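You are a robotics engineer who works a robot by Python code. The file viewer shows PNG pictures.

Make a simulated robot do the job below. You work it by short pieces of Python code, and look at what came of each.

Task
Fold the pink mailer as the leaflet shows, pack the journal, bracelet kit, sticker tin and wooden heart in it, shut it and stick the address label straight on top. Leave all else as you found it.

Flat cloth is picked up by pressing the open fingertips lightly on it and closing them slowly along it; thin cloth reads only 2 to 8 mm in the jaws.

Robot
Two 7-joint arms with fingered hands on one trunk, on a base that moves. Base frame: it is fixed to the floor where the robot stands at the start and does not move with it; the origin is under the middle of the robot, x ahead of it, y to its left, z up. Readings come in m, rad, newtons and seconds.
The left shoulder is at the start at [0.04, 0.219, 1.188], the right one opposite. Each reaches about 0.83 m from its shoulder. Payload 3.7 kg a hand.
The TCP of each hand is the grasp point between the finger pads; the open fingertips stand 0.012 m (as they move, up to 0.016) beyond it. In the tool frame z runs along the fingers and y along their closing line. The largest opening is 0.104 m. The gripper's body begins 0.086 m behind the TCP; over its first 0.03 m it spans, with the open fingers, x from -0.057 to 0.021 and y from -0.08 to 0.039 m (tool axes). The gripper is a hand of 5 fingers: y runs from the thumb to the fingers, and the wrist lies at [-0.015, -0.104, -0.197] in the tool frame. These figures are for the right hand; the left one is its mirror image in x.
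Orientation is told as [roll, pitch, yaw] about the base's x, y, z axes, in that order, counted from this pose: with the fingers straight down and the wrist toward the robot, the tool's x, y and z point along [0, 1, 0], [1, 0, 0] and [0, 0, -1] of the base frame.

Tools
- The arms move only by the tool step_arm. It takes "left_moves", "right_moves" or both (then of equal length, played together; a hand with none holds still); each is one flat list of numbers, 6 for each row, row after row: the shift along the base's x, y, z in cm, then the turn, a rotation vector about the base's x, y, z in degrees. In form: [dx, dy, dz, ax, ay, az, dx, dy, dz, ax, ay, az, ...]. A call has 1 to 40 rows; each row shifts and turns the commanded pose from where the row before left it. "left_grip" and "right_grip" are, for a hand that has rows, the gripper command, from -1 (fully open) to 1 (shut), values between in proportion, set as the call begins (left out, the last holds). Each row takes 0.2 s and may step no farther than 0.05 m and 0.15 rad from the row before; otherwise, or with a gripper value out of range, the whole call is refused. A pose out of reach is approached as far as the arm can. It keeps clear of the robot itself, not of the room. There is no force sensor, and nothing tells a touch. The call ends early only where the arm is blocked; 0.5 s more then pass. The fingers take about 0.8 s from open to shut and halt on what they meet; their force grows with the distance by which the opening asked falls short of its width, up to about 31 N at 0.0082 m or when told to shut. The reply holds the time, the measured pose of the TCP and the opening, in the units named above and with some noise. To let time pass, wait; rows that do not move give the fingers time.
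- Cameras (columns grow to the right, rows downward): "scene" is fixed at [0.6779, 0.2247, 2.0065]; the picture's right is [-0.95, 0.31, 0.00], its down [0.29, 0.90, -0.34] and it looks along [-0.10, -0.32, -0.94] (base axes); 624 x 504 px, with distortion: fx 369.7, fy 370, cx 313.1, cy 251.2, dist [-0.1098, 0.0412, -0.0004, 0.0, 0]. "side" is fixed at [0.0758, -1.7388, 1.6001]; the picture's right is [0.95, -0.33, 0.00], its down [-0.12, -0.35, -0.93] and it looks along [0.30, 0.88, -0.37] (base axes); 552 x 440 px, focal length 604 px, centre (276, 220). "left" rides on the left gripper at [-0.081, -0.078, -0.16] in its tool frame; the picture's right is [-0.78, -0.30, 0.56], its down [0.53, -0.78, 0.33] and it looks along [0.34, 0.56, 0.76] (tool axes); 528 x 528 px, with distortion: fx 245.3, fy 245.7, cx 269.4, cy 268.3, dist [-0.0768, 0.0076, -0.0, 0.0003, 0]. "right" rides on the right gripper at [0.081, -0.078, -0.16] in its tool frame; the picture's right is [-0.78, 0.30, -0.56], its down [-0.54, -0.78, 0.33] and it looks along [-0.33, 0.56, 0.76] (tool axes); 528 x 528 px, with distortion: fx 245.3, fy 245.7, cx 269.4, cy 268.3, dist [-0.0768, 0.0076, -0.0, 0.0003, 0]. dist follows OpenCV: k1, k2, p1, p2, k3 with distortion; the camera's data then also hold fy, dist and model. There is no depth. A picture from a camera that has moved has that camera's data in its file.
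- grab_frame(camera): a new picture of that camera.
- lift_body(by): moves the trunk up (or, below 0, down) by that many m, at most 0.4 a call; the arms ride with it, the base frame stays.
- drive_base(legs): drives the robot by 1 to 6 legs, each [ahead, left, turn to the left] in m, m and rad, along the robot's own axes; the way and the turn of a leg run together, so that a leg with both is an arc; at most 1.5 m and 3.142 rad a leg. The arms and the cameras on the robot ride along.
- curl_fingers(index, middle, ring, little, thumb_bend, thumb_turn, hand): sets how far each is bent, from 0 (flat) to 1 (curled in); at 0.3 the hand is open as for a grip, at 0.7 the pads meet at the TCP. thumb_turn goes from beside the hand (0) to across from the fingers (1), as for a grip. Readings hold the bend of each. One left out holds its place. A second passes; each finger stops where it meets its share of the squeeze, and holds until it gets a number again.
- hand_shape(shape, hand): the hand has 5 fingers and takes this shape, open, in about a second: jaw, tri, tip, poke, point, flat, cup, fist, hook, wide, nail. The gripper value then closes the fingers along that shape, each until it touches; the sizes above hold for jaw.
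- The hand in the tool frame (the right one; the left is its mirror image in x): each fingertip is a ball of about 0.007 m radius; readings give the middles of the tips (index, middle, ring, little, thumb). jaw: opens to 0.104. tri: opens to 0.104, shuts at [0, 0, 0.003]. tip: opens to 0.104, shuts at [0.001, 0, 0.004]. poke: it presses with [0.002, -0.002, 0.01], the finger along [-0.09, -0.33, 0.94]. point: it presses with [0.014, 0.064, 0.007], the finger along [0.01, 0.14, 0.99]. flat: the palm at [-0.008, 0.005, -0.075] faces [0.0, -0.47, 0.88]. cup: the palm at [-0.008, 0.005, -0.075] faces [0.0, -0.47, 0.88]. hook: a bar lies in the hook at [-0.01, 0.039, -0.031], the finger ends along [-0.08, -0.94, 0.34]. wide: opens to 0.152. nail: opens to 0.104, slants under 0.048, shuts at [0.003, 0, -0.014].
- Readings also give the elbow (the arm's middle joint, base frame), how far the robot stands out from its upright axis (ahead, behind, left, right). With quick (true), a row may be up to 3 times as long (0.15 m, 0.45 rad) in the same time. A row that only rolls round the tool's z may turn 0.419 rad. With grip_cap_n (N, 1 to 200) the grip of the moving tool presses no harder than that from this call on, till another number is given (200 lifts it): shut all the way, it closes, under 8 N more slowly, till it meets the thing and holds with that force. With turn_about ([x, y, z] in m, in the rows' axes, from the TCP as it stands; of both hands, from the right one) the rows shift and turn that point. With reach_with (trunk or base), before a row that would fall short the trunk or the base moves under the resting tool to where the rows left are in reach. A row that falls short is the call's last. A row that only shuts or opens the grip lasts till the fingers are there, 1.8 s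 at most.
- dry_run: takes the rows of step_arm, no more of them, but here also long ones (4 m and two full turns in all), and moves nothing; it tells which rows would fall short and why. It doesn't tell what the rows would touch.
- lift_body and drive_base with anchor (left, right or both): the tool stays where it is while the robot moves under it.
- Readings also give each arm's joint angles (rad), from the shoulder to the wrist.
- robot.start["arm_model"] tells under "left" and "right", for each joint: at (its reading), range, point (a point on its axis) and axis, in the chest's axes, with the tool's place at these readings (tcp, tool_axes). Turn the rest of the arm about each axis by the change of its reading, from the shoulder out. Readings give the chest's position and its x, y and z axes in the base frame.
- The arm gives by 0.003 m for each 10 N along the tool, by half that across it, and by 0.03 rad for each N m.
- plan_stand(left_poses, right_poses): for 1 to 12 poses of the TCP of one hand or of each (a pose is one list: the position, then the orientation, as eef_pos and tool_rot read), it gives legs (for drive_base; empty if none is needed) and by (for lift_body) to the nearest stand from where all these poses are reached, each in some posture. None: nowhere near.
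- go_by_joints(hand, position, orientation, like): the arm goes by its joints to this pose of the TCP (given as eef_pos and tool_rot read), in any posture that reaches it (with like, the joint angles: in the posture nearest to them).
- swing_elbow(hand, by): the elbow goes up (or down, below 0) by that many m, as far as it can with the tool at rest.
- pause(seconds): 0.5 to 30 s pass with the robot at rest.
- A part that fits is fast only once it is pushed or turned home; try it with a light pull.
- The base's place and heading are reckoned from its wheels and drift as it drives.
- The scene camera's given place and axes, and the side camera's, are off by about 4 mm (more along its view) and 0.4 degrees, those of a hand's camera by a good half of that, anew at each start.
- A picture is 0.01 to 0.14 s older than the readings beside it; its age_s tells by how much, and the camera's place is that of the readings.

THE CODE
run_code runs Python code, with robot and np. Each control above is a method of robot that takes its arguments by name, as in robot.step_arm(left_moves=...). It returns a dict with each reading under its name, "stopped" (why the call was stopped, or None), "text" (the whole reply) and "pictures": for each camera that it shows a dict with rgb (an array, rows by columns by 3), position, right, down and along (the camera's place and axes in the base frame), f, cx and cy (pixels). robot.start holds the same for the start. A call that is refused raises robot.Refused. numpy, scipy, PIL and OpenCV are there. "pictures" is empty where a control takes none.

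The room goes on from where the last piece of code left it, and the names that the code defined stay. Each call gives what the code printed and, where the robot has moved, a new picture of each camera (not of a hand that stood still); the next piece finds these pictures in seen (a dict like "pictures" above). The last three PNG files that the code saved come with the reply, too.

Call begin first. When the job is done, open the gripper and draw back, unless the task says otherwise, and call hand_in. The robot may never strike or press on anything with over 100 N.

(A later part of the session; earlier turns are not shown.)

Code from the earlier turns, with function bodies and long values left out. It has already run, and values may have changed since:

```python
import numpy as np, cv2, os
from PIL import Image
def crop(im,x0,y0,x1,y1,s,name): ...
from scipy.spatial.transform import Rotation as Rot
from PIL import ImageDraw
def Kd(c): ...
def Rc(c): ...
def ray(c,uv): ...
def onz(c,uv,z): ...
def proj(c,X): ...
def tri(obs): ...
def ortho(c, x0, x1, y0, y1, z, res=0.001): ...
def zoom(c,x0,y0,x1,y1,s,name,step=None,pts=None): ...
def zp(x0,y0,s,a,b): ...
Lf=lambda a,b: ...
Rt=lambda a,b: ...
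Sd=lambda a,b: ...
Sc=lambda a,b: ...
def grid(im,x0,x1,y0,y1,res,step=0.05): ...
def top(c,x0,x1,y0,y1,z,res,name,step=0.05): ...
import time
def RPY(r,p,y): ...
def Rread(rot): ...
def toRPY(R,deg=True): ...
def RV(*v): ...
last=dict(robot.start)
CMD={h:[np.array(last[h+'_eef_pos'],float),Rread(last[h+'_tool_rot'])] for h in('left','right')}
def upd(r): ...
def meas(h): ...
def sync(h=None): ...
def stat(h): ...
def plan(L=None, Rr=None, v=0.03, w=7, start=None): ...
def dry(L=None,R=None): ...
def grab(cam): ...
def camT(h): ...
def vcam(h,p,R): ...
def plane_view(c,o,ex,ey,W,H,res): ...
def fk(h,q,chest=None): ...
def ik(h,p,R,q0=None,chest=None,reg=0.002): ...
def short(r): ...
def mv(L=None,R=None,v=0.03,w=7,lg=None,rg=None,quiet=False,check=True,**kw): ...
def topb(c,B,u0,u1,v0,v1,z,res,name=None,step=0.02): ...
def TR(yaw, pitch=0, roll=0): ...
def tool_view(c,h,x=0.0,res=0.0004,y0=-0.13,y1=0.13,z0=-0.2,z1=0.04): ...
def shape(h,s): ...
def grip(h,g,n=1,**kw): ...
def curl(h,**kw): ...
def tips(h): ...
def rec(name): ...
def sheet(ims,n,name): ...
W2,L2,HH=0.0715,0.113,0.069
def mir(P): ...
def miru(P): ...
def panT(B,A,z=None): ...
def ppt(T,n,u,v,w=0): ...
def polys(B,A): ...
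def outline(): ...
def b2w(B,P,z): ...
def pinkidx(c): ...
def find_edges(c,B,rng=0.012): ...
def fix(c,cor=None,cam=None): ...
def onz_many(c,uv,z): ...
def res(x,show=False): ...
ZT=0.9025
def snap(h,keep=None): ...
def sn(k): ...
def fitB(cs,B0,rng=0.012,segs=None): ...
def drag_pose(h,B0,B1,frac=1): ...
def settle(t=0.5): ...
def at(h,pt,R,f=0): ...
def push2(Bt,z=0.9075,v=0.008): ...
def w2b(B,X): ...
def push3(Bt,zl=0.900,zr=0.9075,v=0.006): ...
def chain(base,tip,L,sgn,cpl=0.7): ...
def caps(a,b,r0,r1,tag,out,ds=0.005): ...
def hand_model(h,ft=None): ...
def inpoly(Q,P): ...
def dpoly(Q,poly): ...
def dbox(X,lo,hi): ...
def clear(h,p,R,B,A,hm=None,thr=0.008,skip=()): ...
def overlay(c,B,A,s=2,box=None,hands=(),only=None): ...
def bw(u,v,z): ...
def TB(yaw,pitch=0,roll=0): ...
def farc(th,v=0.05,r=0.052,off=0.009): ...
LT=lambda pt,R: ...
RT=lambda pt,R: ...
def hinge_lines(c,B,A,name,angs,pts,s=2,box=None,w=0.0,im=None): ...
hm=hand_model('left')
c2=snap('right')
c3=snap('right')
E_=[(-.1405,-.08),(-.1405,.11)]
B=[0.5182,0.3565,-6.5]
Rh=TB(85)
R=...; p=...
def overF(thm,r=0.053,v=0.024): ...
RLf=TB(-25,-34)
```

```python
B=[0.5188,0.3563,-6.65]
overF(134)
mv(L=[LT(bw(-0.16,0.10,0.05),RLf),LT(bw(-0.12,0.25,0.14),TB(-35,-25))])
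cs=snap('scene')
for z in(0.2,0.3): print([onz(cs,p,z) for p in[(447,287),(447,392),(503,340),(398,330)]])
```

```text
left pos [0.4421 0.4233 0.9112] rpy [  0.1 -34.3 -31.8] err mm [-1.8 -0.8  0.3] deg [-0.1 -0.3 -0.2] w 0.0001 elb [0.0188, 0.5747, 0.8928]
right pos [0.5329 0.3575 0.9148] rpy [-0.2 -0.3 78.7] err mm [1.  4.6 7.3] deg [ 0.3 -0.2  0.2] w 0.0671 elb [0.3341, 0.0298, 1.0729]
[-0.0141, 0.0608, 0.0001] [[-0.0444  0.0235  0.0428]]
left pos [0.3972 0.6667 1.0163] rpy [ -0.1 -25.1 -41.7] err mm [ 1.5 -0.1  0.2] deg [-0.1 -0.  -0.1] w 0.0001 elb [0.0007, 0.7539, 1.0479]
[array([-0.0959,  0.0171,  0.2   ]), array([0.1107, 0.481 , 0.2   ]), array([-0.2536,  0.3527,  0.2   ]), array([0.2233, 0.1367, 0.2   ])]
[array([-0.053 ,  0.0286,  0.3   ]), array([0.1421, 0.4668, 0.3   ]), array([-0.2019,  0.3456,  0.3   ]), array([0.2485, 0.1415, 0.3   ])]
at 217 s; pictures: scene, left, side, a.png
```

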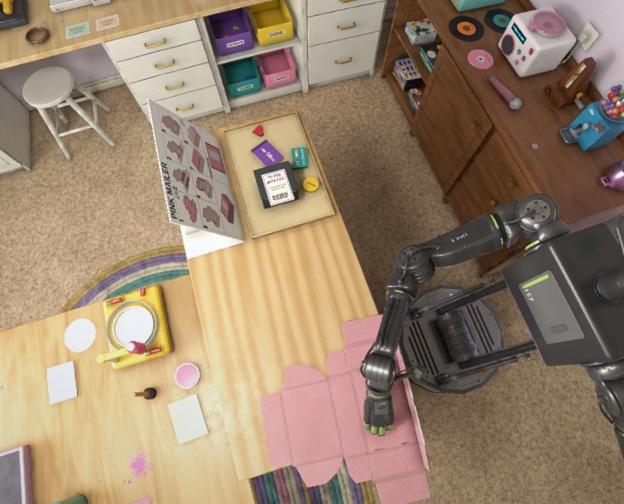

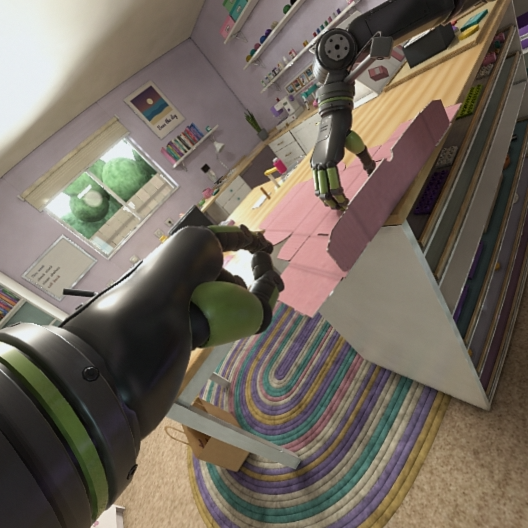

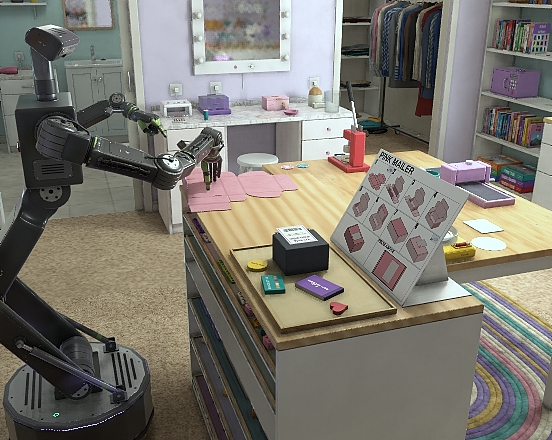

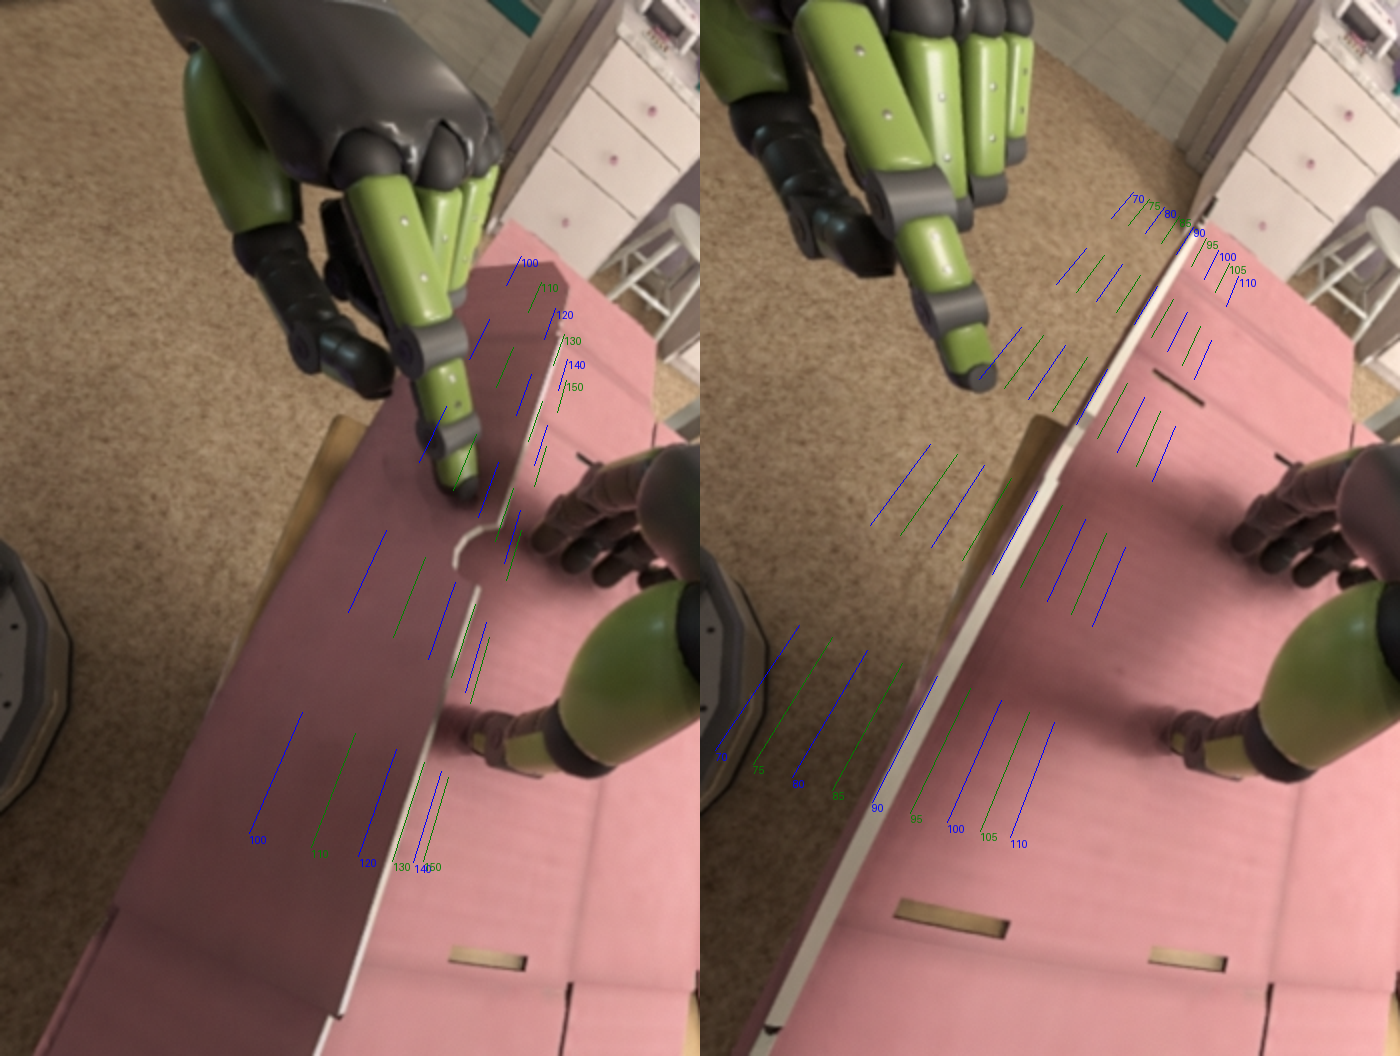

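```python
A={'F':91}
p,R=CMD['right'];mv(R=[(p+[0,0,0.02],R),(p+[0,0,0.10],R)],quiet=True,v=0.015)
Rg=TB(0,0)
pg=bw(-W2,-0.015,0.035)
mv(R=(pg+[0,0,0.06],Rg),rg=0.2)
cr=snap('right');cs=snap('scene')
B=fitB([cs],B,0.01,segs=[3,4,5,6,7,8,9]);B2=fitB([cr],B,0.008,segs=[3,4,5,6,7,8,9])
overlay(cr,B,A,2).save('a.png')
dry(R=[(pg,Rg),(b2w([0.54,0.31,45],[[-W2,-0.015]],pg[2])[0],TR(45))])
```

```text
right pos [0.4471 0.3516 0.9957] rpy [ 0.1  0.1 -6.6] err mm [ 1.1  1.9 -1.8] deg [0.1 0.1 0.1] w 0.0414 elb [0.352, 0.0566, 1.1338]
B [ 0.5191  0.3558 -6.6794] n 61 rms 0.77
B [ 0.5183  0.3571 -6.5755] n 21 rms 0.43
every row is in reach
right fingertips at the last pose, as now bent (base frame): [[0.516, 0.275, 0.932], [0.529, 0.264, 0.932], [0.541, 0.253, 0.935], [0.553, 0.244, 0.948], [0.48, 0.231, 0.933]]
at 222 s; pictures: scene, right, side, a.png
```

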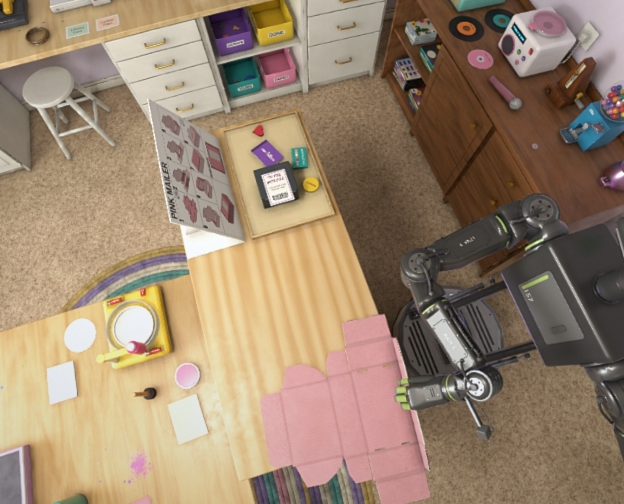

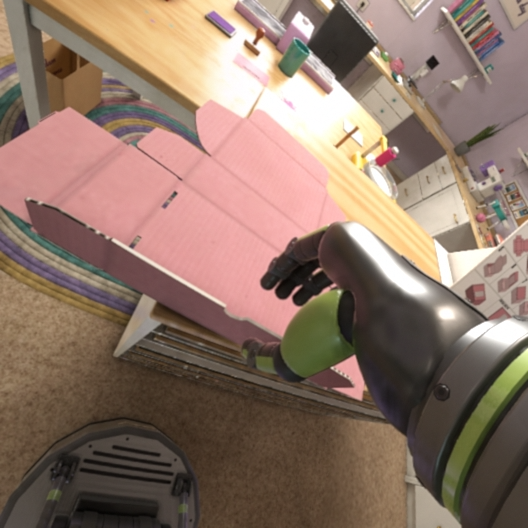

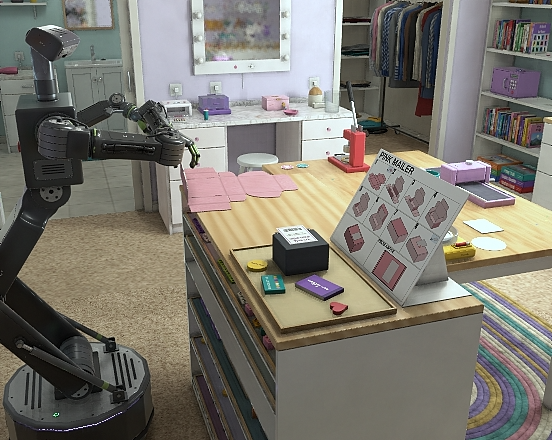

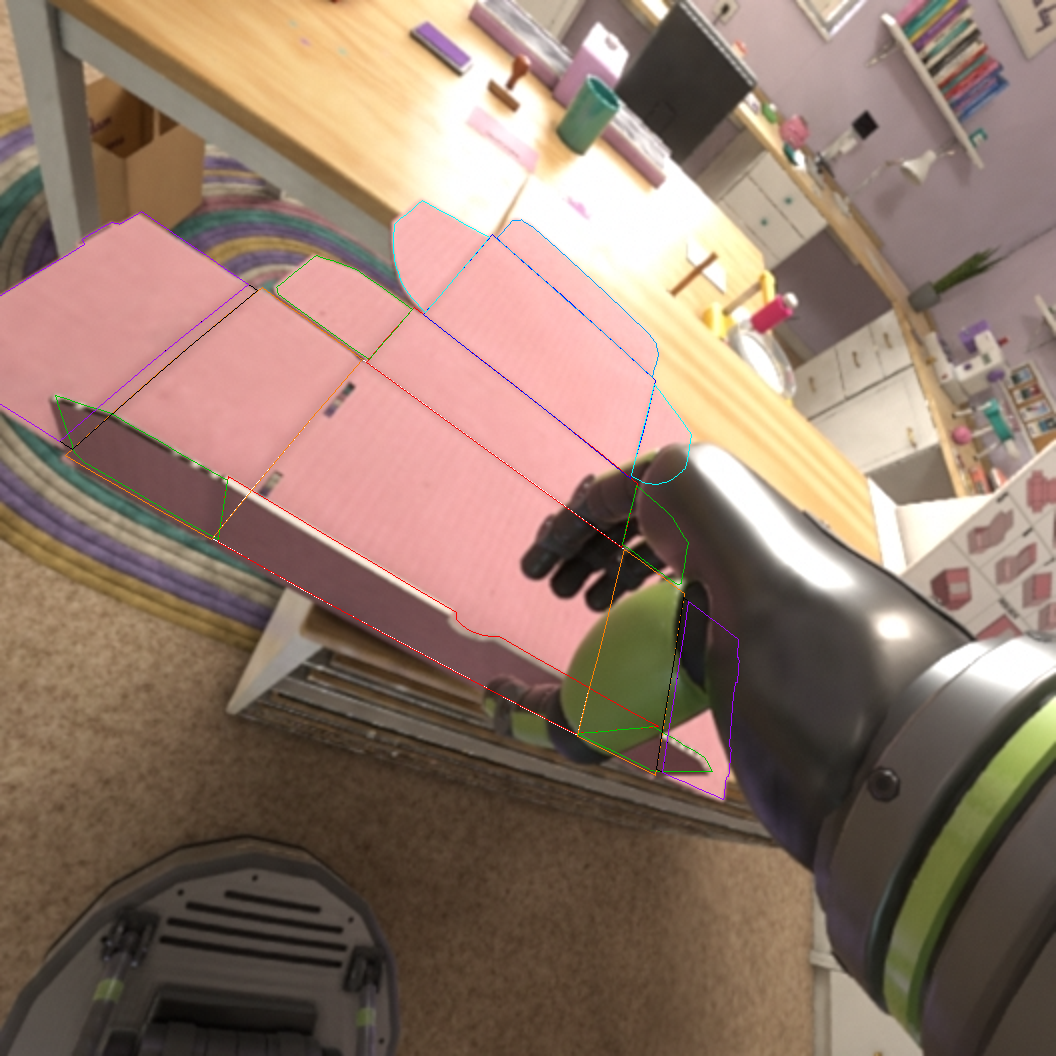

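```python
B=[0.5187,0.3565,-6.63];A={'F':90}
pg=bw(-W2-0.001,-0.015,0.037)
mv(R=(pg,Rg),v=0.015)
grip('right',1,grip_cap_n=18);settle();print(last['right_grip_width'],last['right_fingertips']);stat('right')
B1=[0.535,0.31,20]
mv(R=drag_pose('right',B,B1),v=0.008,w=3)
Bm=fitB([snap('scene')],B1,0.025,segs=[3,4,5,6,7,8,9])
```

```text
right pos [0.4467 0.3517 0.937 ] rpy [-0.1  0.1 -6.6] err mm [ 1.7  1.7 -2.5] deg [-0.1  0.1  0. ] w 0.0414 elb [0.347, 0.0549, 1.1144]
0.0001 [[0.0053, 0.0055, 0.0027], [-0.0126, 0.0046, 0.0033], [-0.0269, 0.0044, -0.0001], [-0.0432, 0.0015, -0.0117], [0.0002, -0.0073, 0.0029]]
right pos [0.4465 0.352  0.9373] rpy [ 0.1  0.1 -6.5] err mm [ 1.5  2.  -2.2] deg [0.1 0.1 0.2] w 0.0001 elb [0.3473, 0.0543, 1.1164]
right pos [0.4741 0.2738 0.9385] rpy [ 0.3 -0.3 19.8] err mm [ 2.1  2.7 -1. ] deg [ 0.4 -0.2 -0.2] w 0.0001 elb [0.3349, -0.068, 1.1301]
B [ 0.5432  0.2965 24.387 ] n 17 rms 8.2
at 228 s; pictures: scene, right, side
```

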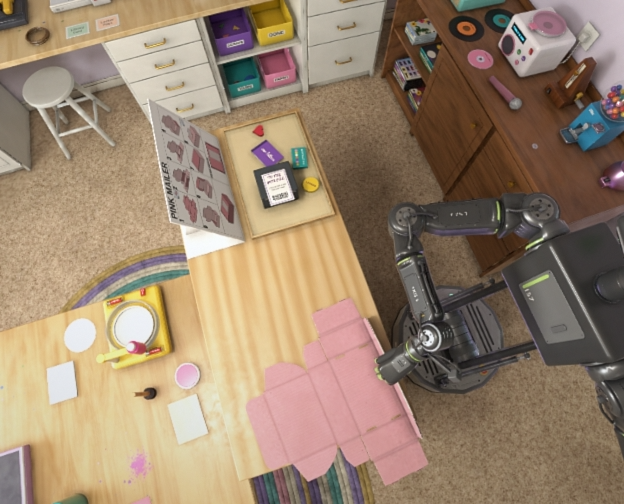

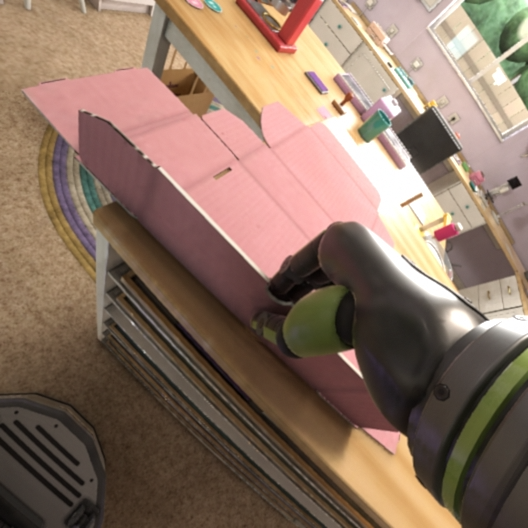

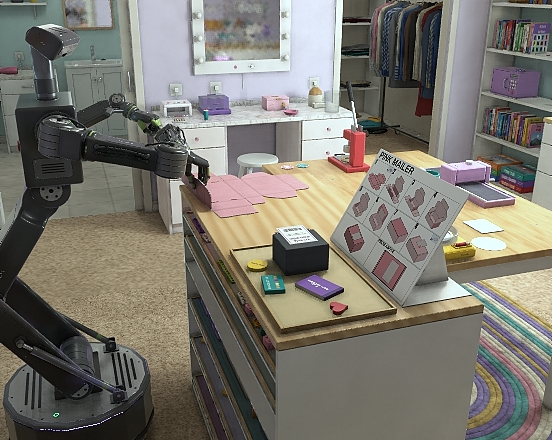

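```python
from scipy.optimize import minimize
def masks(c):
    I,G,RG=pinkidx(c);im=np.asarray(c['rgb']).astype(float)
    pink=(RG>0.17)&(I>-0.08)&(I<0.25)&(G>50)
    green=(im[...,1]>im[...,0])&(im[...,1]>im[...,2]+15)
    robot_=((G<105)&(np.abs(RG)<0.17)&(I>-0.2))|green|(G<45)
    return pink,robot_
def render(c,B,A,shape,ss=1):
    m=np.zeros(shape,np.uint8)
    for n,P in polys(B,A).items():
        Q=np.concatenate([np.linspace(P[i],P[(i+1)%len(P)],4,endpoint=False) for i in range(len(P))]) if c.get('cam') in('left','right') else P
        uv=proj(c,Q);ok=uv[:,0]>-5000
        if ok.sum()>2: cv2.fillPoly(m,[np.round(np.clip(uv[ok],-3000,3000)*16).astype(np.int32)],255,cv2.LINE_AA,4)
    return m/255.
def silfit(cs,B,A,free=(),fitB_=True,it=300):
    M=[masks(c) for c in cs];W=[np.where(p,1.0,np.where(r,0.0,-1.0)) for p,r in M]
    def unpack(x):
        Bx=list(np.array(B)+x[:3]*[.01,.01,3]) if fitB_ else B;k=3 if fitB_ else 0
        return Bx,{**A,**{n:A.get(n,0)+x[k+i]*5 for i,n in enumerate(free)}}
    def f(x):
        Bx,Ax=unpack(x);return -sum((render(c,Bx,Ax,w.shape)*w).sum() for c,w in zip(cs,W))
    n=(3 if fitB_ else 0)+len(free)
    s=minimize(f,np.zeros(n),method='Nelder-Mead',options=dict(initial_simplex=np.r_[np.zeros((1,n)),np.eye(n)*1.5],xatol=.02,fatol=1,maxfev=it))
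    Bx,Ax=unpack(s.x);print('sil',np.array(Bx),{k:round(v,1) for k,v in Ax.items()},s.nfev);return Bx,Ax
cs=snap('scene');t0=time.time()
B,_=silfit([cs],[0.54,0.29,8],A);print(time.time()-t0)
B=fitB([cs],B,0.008,segs=[3,4,5,6,7,8,9])
overlay(cs,B,A,4,(230,270,460,504)).save('a.png');print(last['right_fingertips'])
```

```text
sil [0.5439 0.2908 5.1279] {'F': 90} 75
0.7300810813903809
B [0.5445 0.2908 5.0761] n 76 rms 0.65
[[0.0035, 0.007, 0.0044], [-0.012, 0.0033, 0.0044], [-0.027, 0.0026, -0.001], [-0.0435, 0.0012, -0.0128], [0.0002, -0.0073, 0.0029]]
at 228 s; pictures: a.png
```

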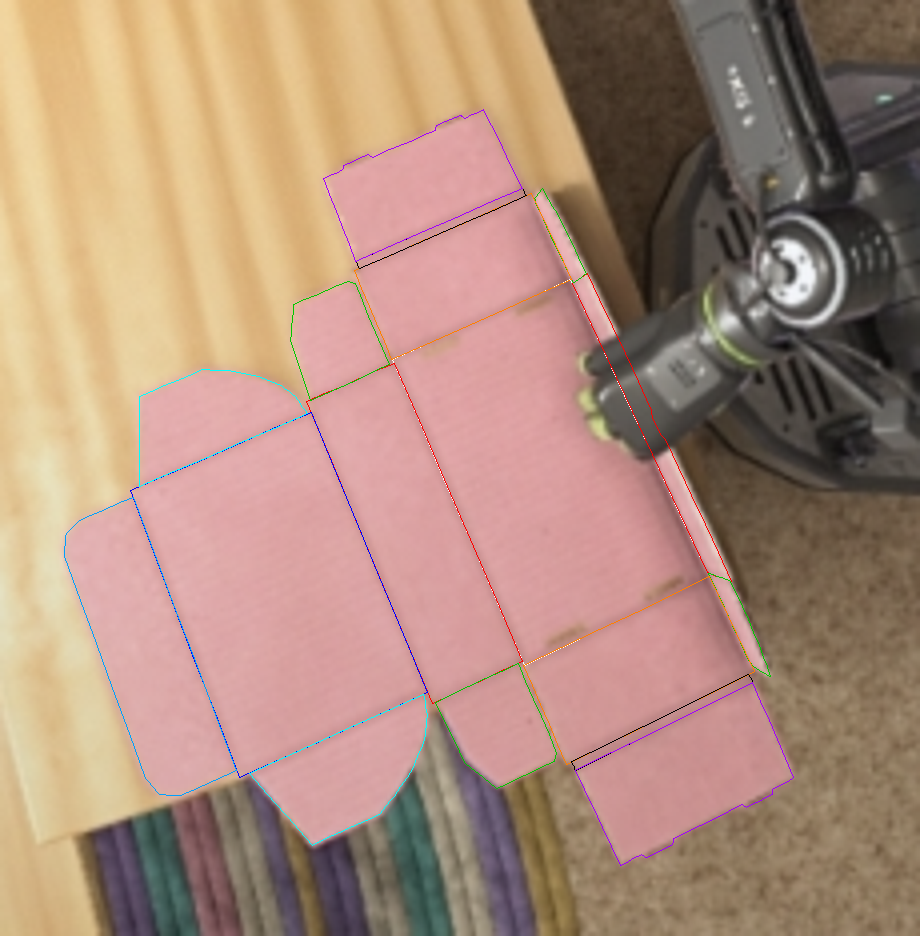

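```python
q=w2b(B,meas('right')[0]);print(q)
B1=[0.54,0.31,45]
pt=b2w(B1,q[:,:2],CMD['right'][0][2])[0]-[0.002,0.002,0]
mv(R=(pt,TR(59)),v=0.008,w=3)
cs=snap('scene');B,_=silfit([cs],[0.54,0.31,42],A);B=fitB([cs],B,0.008,segs=[3,4,5,6,7,8,9])
```

```text
[[-0.0717 -0.0108  0.036 ]]
right pos [0.4956 0.2526 0.937 ] rpy [ 0.1 -0.2 58.8] err mm [ 0.7  2.9 -2.5] deg [ 0.2 -0.  -0.2] w 0.0001 elb [0.3186, -0.1093, 1.1438]
sil [ 0.5459  0.3054 39.5603] {'F': 90} 101
B [ 0.5444  0.3058 39.0115] n 58 rms 0.77
at 232 s; pictures: scene, right, side
```

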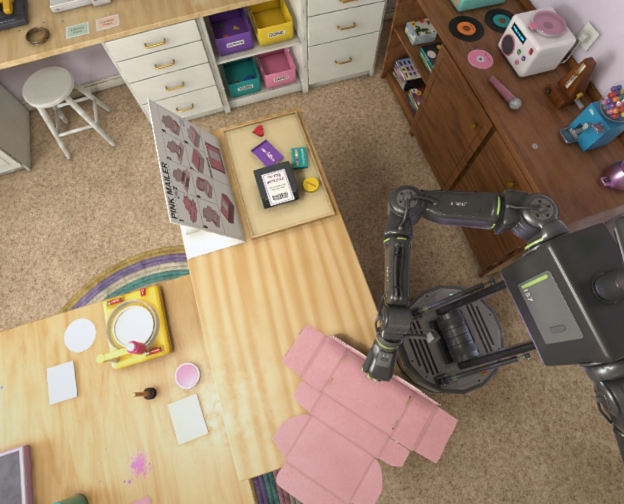

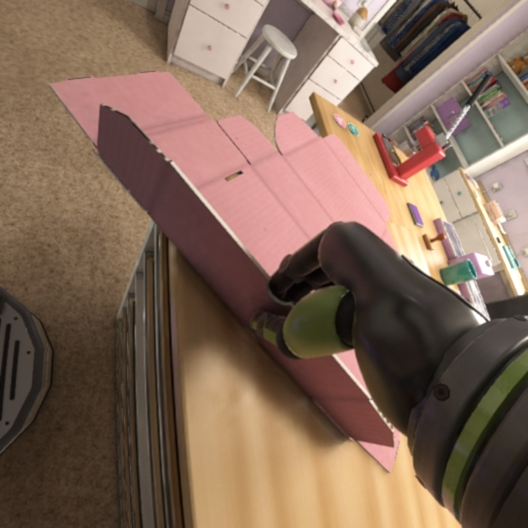

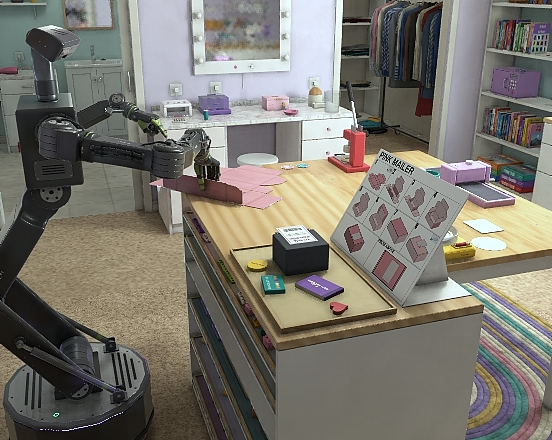

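```python
grip('right',-0.3,grip_cap_n=200)
p,R=CMD['right'];mv(R=(p+[0,0,0.06],R),quiet=True)
cs=snap('scene');B=fitB([cs],B,0.008,segs=[3,4,5,6,7,8,9])
Rh=TB(0)
mv(R=(bw(-0.006,0.06,0.095),Rh),quiet=True)
cr=snap('right');B2=fitB([cr],B,0.008,segs=[3,4,5,6,7,8,9])
mv(R=(bw(-0.006,0.06,0.022),Rh),quiet=True)
mv(R=(bw(-0.008,0.06,0.005),Rh),v=0.005);print(w2b(B,tips('right')))
def karc(th,v=0.08,r=0.05,off=0.009):
    t=np.radians(th);return bw(W2+r*np.cos(t)+off*np.sin(t),v,-0.001+r*np.sin(t)-off*np.cos(t))
def Rk(th): return TB(np.interp(th,[0,90,135],[-105,-115,-120]),np.interp(th,[0,30,90,135],[-82,-78,-60,-48]))
hm=hand_model('left');q=None
for th in[-25,-10,0,15,30,45,60,75,90,110,132]:
    p,R=LT(karc(th),Rk(th));q,e=ik('left',p,R,q);print(th,clear('left',p,R,B,{'F':90,'K':max(th,0)},hm),round(e,4),q.round(2))
print(clear('right',*meas('right'),B,{'F':90,'K':85},skip=['base']))
```

```text
B [ 0.5435  0.3062 39.5842] n 57 rms 0.71
B [ 0.5436  0.3075 39.501 ] n 34 rms 1.36
right pos [0.5014 0.3515 0.9148] rpy [-0.1 -0.4 39.5] err mm [2.3 4.1 7.3] deg [ 0.2 -0.3 -0.1] w 0.0661 elb [0.3482, -0.0137, 1.1314]
[[ 0.0371  0.0678  0.0089]
 [ 0.0359  0.0512  0.0093]
 [ 0.0371  0.0334  0.0116]
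 [ 0.0354  0.0195  0.0239]
 [-0.0456  0.0618  0.0094]]
-25 [] 0.0466 [ 0.74  0.26  0.21  0.13  2.05 -1.65 -2.22]
-10 [] 0.0443 [ 0.76  0.26  0.21  0.13  2.05 -1.65 -2.2 ]
0 [('K', 'index', 2.2), ('K', 'itip', 1.3), ('eKL', 'index', 7.7)] 0.0418 [ 0.77  0.27  0.21  0.13  2.05 -1.66 -2.19]
15 [('K', 'index', 2.6), ('K', 'itip', 1.5)] 0.0365 [ 0.8   0.28  0.18  0.13  2.04 -1.67 -2.15]
30 [('K', 'index', 3.0), ('K', 'itip', 1.6)] 0.0301 [ 0.83  0.29  0.15  0.13  2.03 -1.69 -2.12]
45 [('K', 'index', 3.1), ('K', 'itip', 1.6)] 0.019 [ 0.87  0.31  0.12  0.13  1.98 -1.71 -2.08]
60 [('K', 'index', 3.3), ('K', 'itip', 1.7)] 0.0078 [ 0.91  0.32  0.08  0.13  1.94 -1.73 -2.04]
75 [('K', 'index', 3.5), ('K', 'itip', 1.6)] 0.0001 [ 0.82  0.33  0.06  0.38  1.92 -1.7  -1.89]
90 [('K', 'index', 3.7), ('K', 'itip', 1.6)] 0.0 [ 0.71  0.34  0.05  0.65  1.91 -1.64 -1.73]
110 [('K', 'index', 3.9), ('K', 'itip', 1.4)] 0.0 [ 0.65  0.36  0.02  0.83  1.87 -1.61 -1.62]
132 [('K', 'index', 4.0), ('K', 'itip', 1.2), ('eKL', 'thumb', 5.4)] 0.0 [ 0.62  0.38 -0.03  0.96  1.82 -1.6  -1.54]
[('table', 'itip', 4.9), ('table', 'mtip', 5.3), ('table', 'rtip', 7.6), ('table', 'ttip', 5.4)]
at 237 s; pictures: scene, right, side
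```

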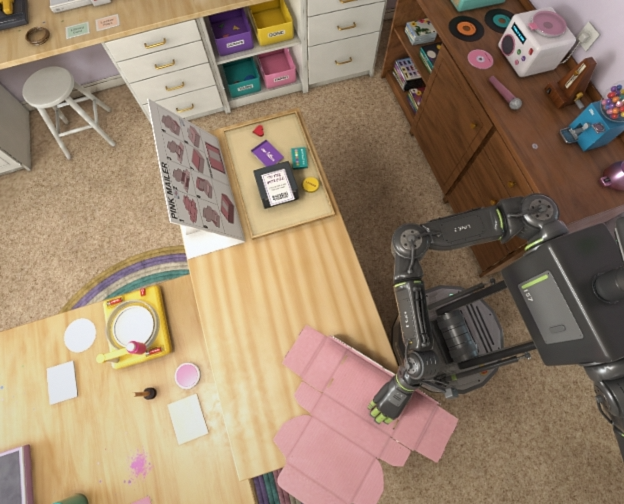

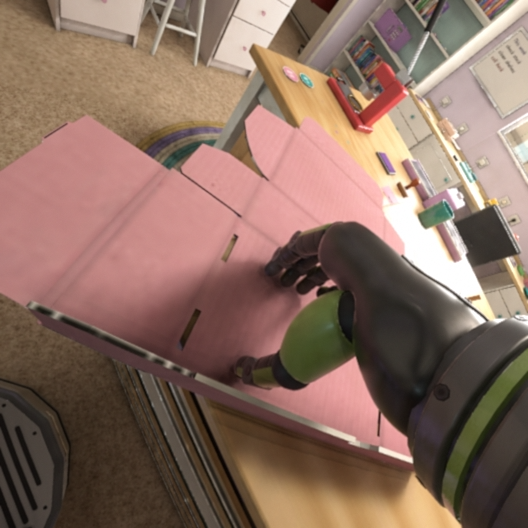

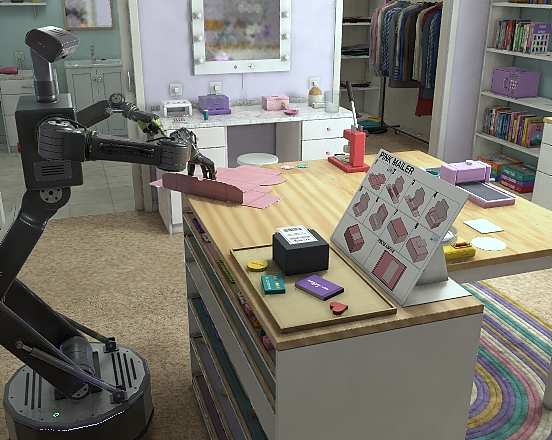

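```python
B=[0.5436,0.307,39.5]
ch=(np.array(last['chest position'])-[0,0,0.13],np.array(last['chest axes']).T);q=None
for th in[-25,0,45,90,132]:
    p,R=LT(karc(th),Rk(th));q,e=ik('left',p,R,q,ch);print(th,round(e,4),q.round(2),fk('left',q,ch)[2][[3,5]].ravel())
q,e=ik('right',bw(-0.008,0.06,0.005),Rh,None,ch);print(e,q.round(2),fk('right',q,ch)[2][[3,5]].ravel())
p,R=CMD['right'];mv(R=(p+[0,0,0.03],R),quiet=True,v=0.01)
mv(R=(p+[0,0,0.10],R),L=([0.40,0.68,1.02],TR(-55,-50)),quiet=True)
r=upd(robot.lift_body(by=-0.13,anchor='both'));print(r['text']);stat('left');stat('right')
```

```text
-25 0.0003 [ 0.76  0.21  0.41  0.47  1.92 -1.69 -1.87] [0.2636 0.5504 0.8462 0.5155 0.6516 0.7347]
0 0.0 [ 0.77  0.21  0.41  0.53  1.92 -1.67 -1.81] [0.2653 0.5508 0.8482 0.5224 0.6571 0.7548]
45 0.0 [ 0.75  0.24  0.34  0.8   1.86 -1.64 -1.54] [0.2597 0.5574 0.8446 0.5286 0.6735 0.8266]
90 0.0 [ 0.72  0.29  0.25  1.09  1.76 -1.64 -1.27] [0.2519 0.5709 0.8421 0.5194 0.6734 0.9057]
132 0.0 [ 0.72  0.33  0.15  1.24  1.69 -1.69 -1.14] [0.2488 0.5805 0.8435 0.5118 0.6567 0.9491]
1.092847063054061e-05 [ 1.59  0.22 -1.45  1.58  1.18 -1.2   0.73] [ 0.351  -0.0106  1.0683  0.4283  0.2701  1.1048]
t: 243.0
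left_eef_pos: [0.4002, 0.6788, 1.0204]
left_tool_rot: [0.003, -0.875, -0.965]
left_grip_width: 0.0001
left_shape: point
left_bend: [0.29, 1.0, 1.0, 1.0, 0.99, 0.87]
left_fingertips: [[-0.0135, 0.0618, 0.0], [0.0099, -0.0068, -0.0581], [0.0254, -0.0101, -0.063], [0.037, -0.0102, -0.0671], [-0.0176, 0.0317, -0.0272]]
left_joint angles: [-0.009, 1.093, 0.658, 1.552, 2.379, -1.388, -0.997]
left_elbow: [0.0555, 0.7607, 0.9229]
right_eef_pos: [0.5013, 0.3504, 1.0072]
right_tool_rot: [0.0, -0.002, 0.691]
right_grip_width: 0.0695
right_shape: jaw
right_bend: [0.44, 0.44, 0.44, 0.46, 0.42, 0.99]
right_fingertips: [[0.0062, 0.0406, 0.0037], [-0.0113, 0.0411, 0.0036], [-0.0282, 0.0407, 0.001], [-0.0421, 0.0402, -0.0127], [0.0002, -0.0419, 0.0027]]
right_joint angles: [1.761, 0.171, -1.344, 1.482, 1.347, -1.325, 0.661]
right_elbow: [0.3479, 0.0034, 1.1227]
trunk travel left (down, up): [-0.295, 0.176]
robot x, y, heading: [-0.0042, 0.2549, -0.004]
stands out: [0.575, 0.4, 0.673, 0.317]
chest position: [0.0008, 0.2562, 1.0595]
chest axes: [[1.0, 0.0007, -0.0012], [-0.0007, 1.0, -0.0024], [0.0012, 0.0024, 1.0]]
left pos [0.4002 0.6788 1.0204] rpy [  0.2 -50.1 -55.3] err mm [ 0.2 -1.2  0.4] deg [-0.  -0.2 -0.2] w 0.0001 elb [0.0555, 0.7607, 0.9229]
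right pos [0.5013 0.3504 1.0072] rpy [ 0.  -0.1 39.6] err mm [ 2.2  3.  -0.3] deg [ 0.1 -0.1  0. ] w 0.0695 elb [0.3479, 0.0034, 1.1227]
at 243 s; pictures: scene, right, left, side
```

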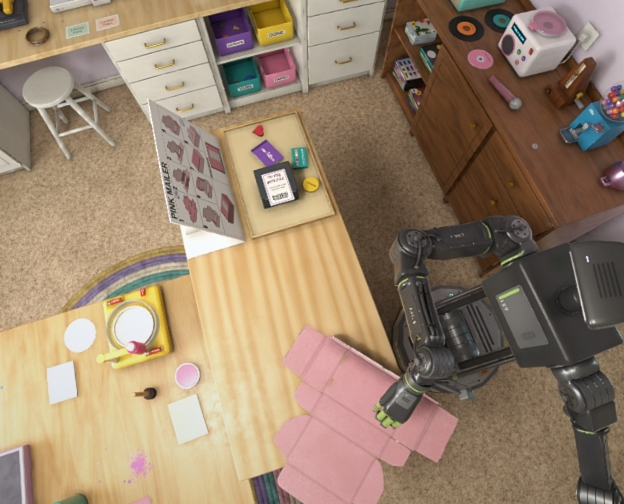

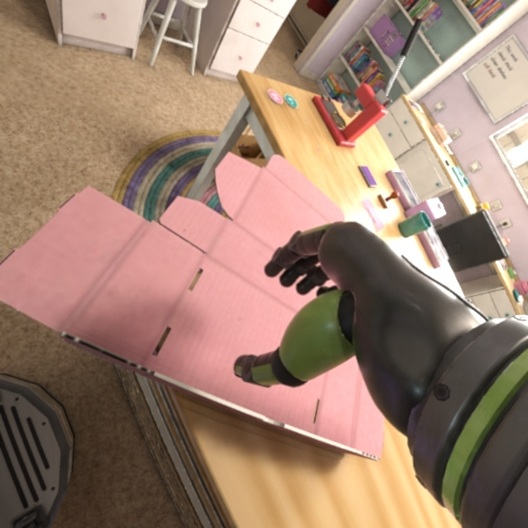

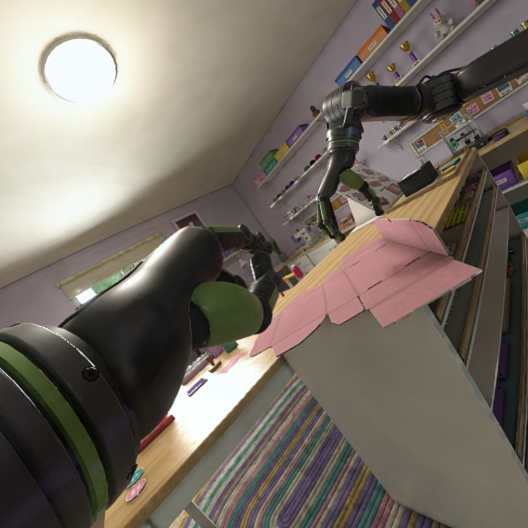

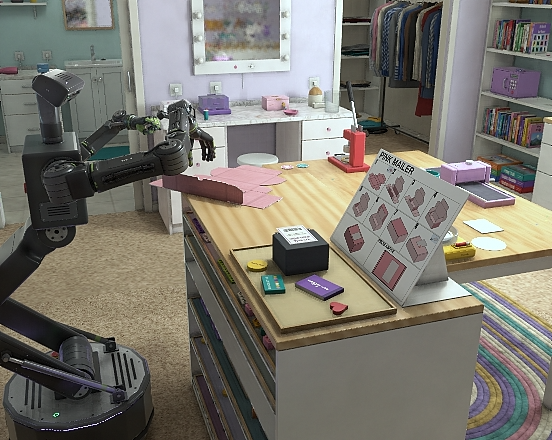

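```python
def resync(hs=('left','right'),n=3):
    P={h:[] for h in hs};Q={h:[] for h in hs}
    for i in range(n):
        settle()
        for h in hs: p,R=meas(h);P[h].append(p);Q[h].append(R)
    for h in hs: CMD[h]=[np.mean(P[h],0),Rot.from_matrix(np.array(Q[h])).mean().as_matrix()]
resync()
Rh=TB(0)
mv(R=(bw(-0.004,0.063,0.022),Rh),quiet=True)
mv(R=(bw(-0.006,0.063,0.005),Rh),v=0.005);print(w2b(B,tips('right')))
def pathcheck(h,wps,B,A,thr=0.01,n=6,hm=None,skip=()):
    hm=hand_model(h) if hm is None else hm;p0,R0_=CMD[h];worst={}
    for k,(p,R) in enumerate(wps):
        rv=Rot.from_matrix(R@R0_.T).as_rotvec()
        for t in np.linspace(0,1,n+1)[1:]:
            for a,b,d in clear(h,p0+(p-p0)*t,Rot.from_rotvec(rv*t).as_matrix()@R0_,B,A,hm,thr,skip):
                worst[(k,a,b)]=min(d,worst.get((k,a,b),99))
        p0,R0_=np.array(p),R
    print(h,'near:',worst);return worst
W=[LT([0.52,0.68,0.96],TR(-60,-70)),LT([0.53,0.66,0.84],Rk(0)),LT(karc(-45,0.11),Rk(0)),LT(karc(-25),Rk(0))]
pathcheck('left',W,B,A)
mv(L=W)
print(w2b(B,tips('left')[0]),tips('left')[0])
```

```text
right pos [0.4984 0.3533 0.9142] rpy [-0.1 -0.2 39.5] err mm [-0.5  1.5  6.7] deg [ 0.1 -0.2  0. ] w 0.0665 elb [0.3527, -0.0103, 1.0705]
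[[ 0.0318  0.0705  0.0082]
 [ 0.0368  0.0537  0.008 ]
 [ 0.0353  0.0363  0.0109]
 [ 0.0347  0.0224  0.0246]
 [-0.0465  0.0642  0.0088]]
left near: {}
DRY ['left hand would fall short: row 7, 8, 9, 10, 11 (row 7: the arm is stretched; short by 0.013 m and 0.017 rad; another posture of the arm reaches the last pose; with reach_with the robot looks for a place from which the rows are in reach)']
Traceback (most recent call last):
  File "code39", line 23, in <module>
    mv(L=W)
    ~~^^^^^
  File "code8", line 36, in mv
    raise RuntimeError('would fall short')
RuntimeError: would fall short
at 247 s; pictures: scene, right, side
```

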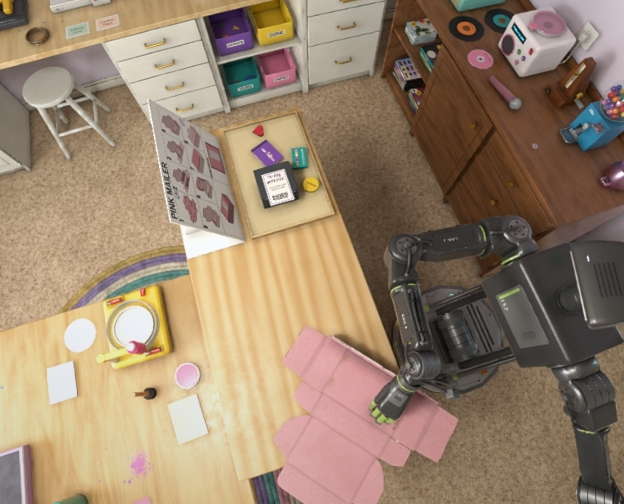

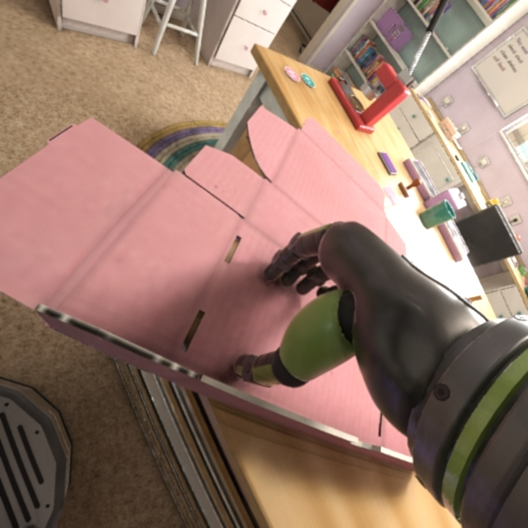

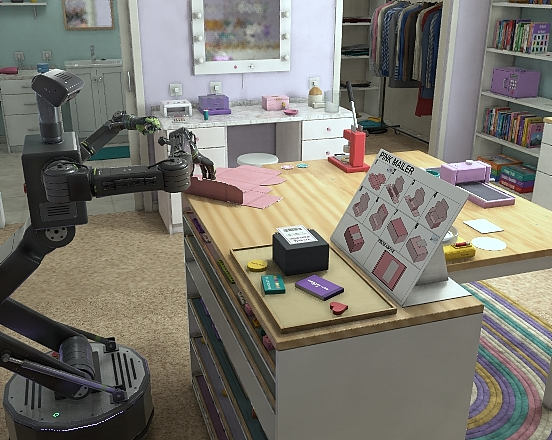

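```python
W=[LT([0.45,0.62,0.96],TR(-45,-65)),LT([0.46,0.60,0.85],TR(-48,-78)),LT([0.54,0.50,0.86],TR(-58,-80)),LT(karc(-25),Rk(0))]
pathcheck('left',W,B,A)
mv(L=W)
print(w2b(B,tips('left')[0]),tips('left')[0])
dry(L=[LT(karc(t),Rk(t)) for t in range(-20,91,10)])
```

```text
left near: {}
left pos [0.5891 0.4542 0.812 ] rpy [ -2.1 -81.8 -63.5] err mm [-0.1 -0.2  1.7] deg [ 0.1  0.4 -0. ] w 0.0001 elb [0.259, 0.5606, 0.8429]
[[ 0.1137  0.0795 -0.0293]] [0.5808 0.4407 0.8732]
every row is in reach
left fingertips at the last pose, as now bent (base frame): [[0.556, 0.42, 0.952], [0.557, 0.508, 0.921], [0.571, 0.517, 0.921], [0.581, 0.524, 0.923], [0.542, 0.457, 0.938]]
at 252 s; pictures: scene, left, side
```

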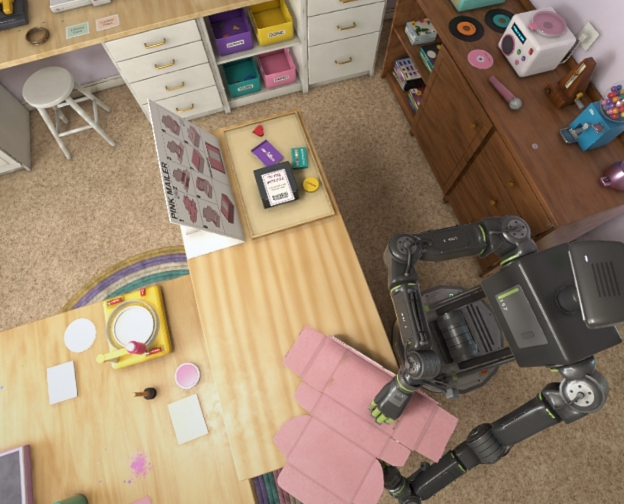

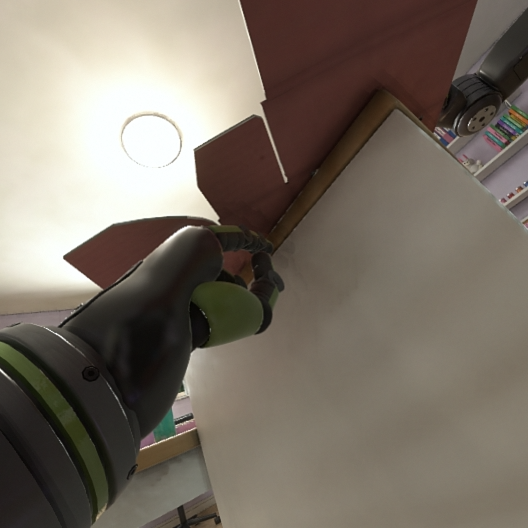

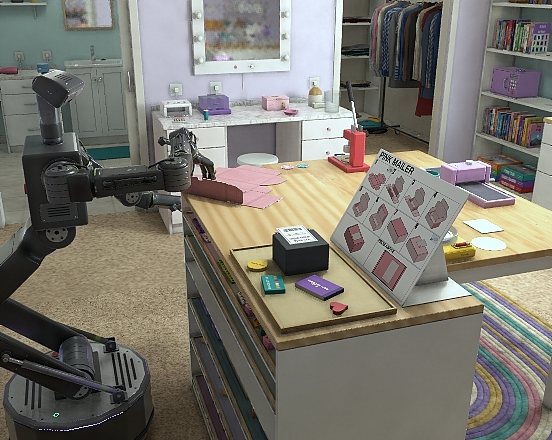

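```python
mv(L=[LT(karc(t),Rk(t)) for t in range(-20,41,6)],v=0.01);stat('right')
print(w2b(B,tips('left')[0]),last['left_fingertips'][0])
cr=snap('right');cl=snap('left')
sheet([overlay(cr,B,{'F':90,'K':40},1.3),overlay(cl,B,{'F':90,'K':40},1.3)],2,'a.png')
```

```text
left pos [0.5908 0.4627 0.8645] rpy [ -0.6 -74.6 -69.5] err mm [ 1.1  0.4 -1.9] deg [ 0.3  0.3 -0.2] w 0.096 elb [0.2518, 0.5791, 0.8448]
right pos [0.4999 0.3528 0.9148] rpy [-0.1 -1.  39.6] err mm [1.  1.  7.3] deg [ 0.6 -0.8  0.1] w 0.0651 elb [0.3536, -0.0126, 1.0735]
[[0.1197 0.0782 0.0176]] [-0.011, 0.058, 0.0012]
at 254 s; pictures: scene, left, side, a.png
```

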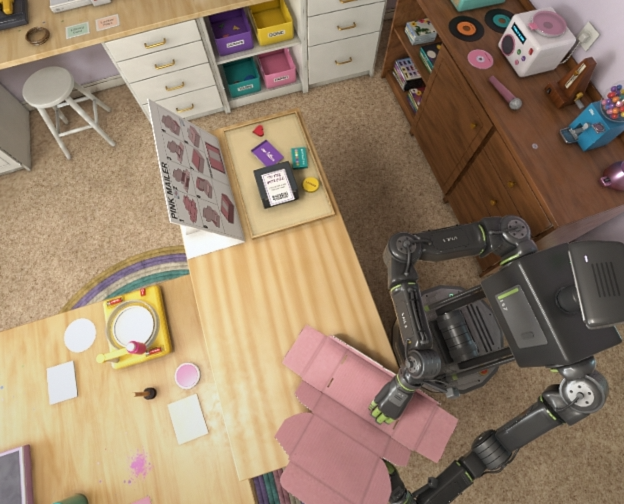

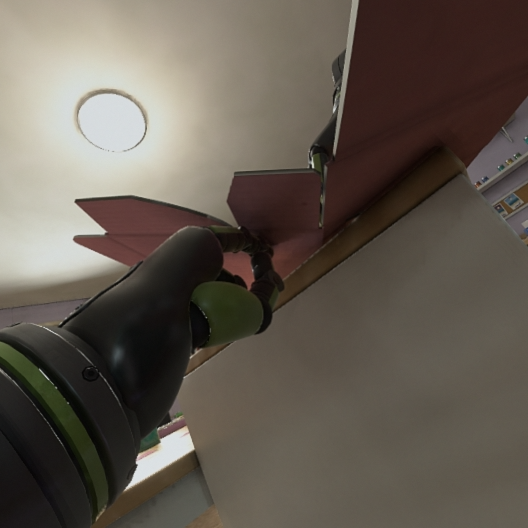

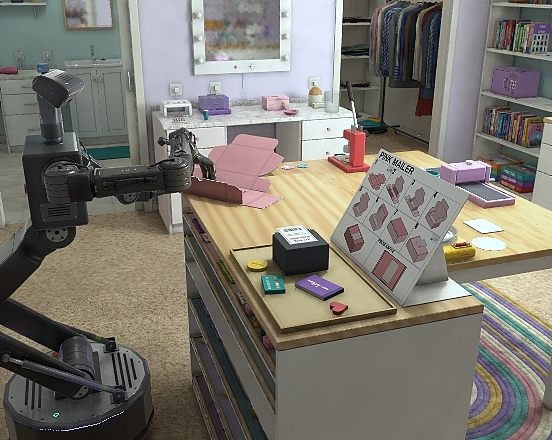

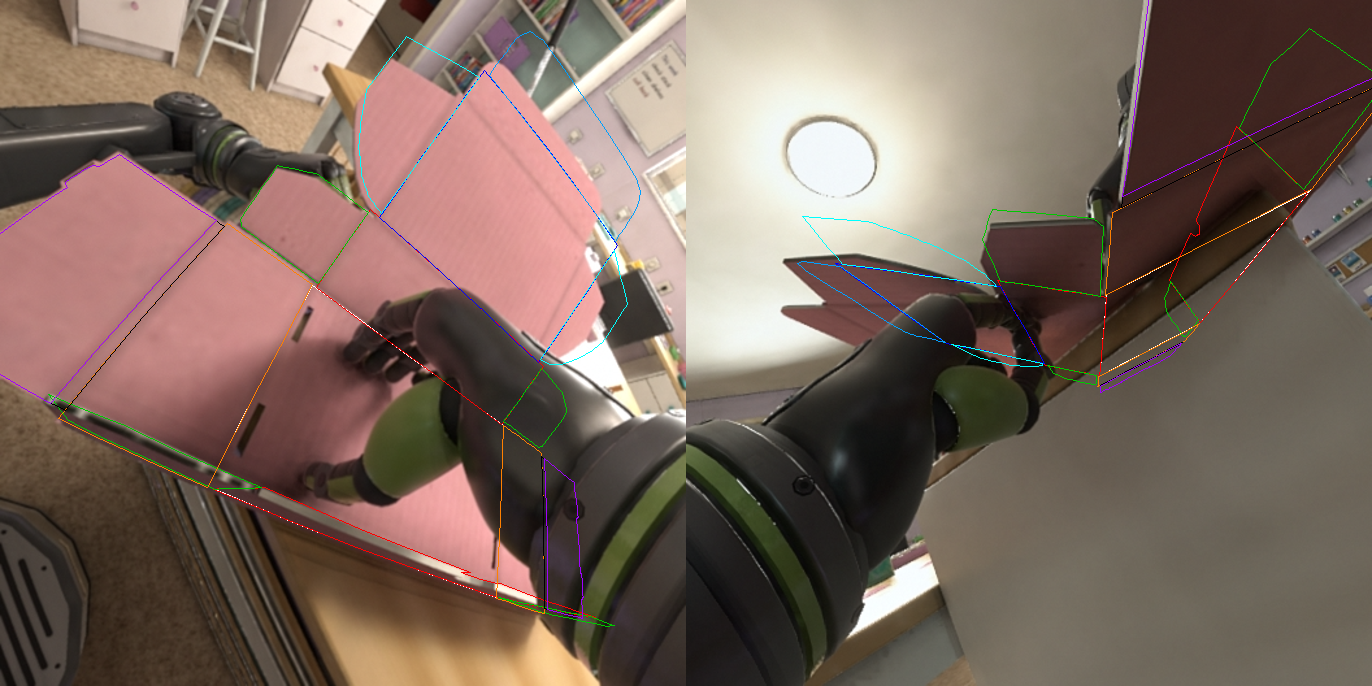

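```python
mv(L=[LT(karc(t),Rk(t)) for t in range(46,92,6)],v=0.01);stat('right')
print(w2b(B,tips('left')[0]),last['left_fingertips'][0])
cr=snap('right');cl=snap('left')
mv(L=[LT(karc(t),Rk(t)) for t in range(80,29,-10)],v=0.015,quiet=True)
cr2=snap('right');cl2=snap('left')
sheet([overlay(cr,B,{'F':90,'K':85},1.3),overlay(cl,B,{'F':90,'K':85},1.3),overlay(cr2,B,{'F':90,'K':50},1.3),overlay(cl2,B,{'F':90,'K':50},1.3)],2,'a.png')
```

```text
left pos [0.5651 0.4551 0.8998] rpy [ -0.5 -60.7 -74.7] err mm [3.  0.8 3.1] deg [-0.2  0.2  0.2] w 0.0002 elb [0.2401, 0.6064, 0.8493]
right pos [0.4998 0.3523 0.915 ] rpy [ 0.1 -0.3 39.6] err mm [0.9 0.5 7.5] deg [ 0.2 -0.2  0.1] w 0.0653 elb [0.3545, -0.0093, 1.0733]
[[0.0857 0.0774 0.0559]] [-0.0134, 0.0665, -0.0011]
at 258 s; pictures: scene, left, side, a.png
```

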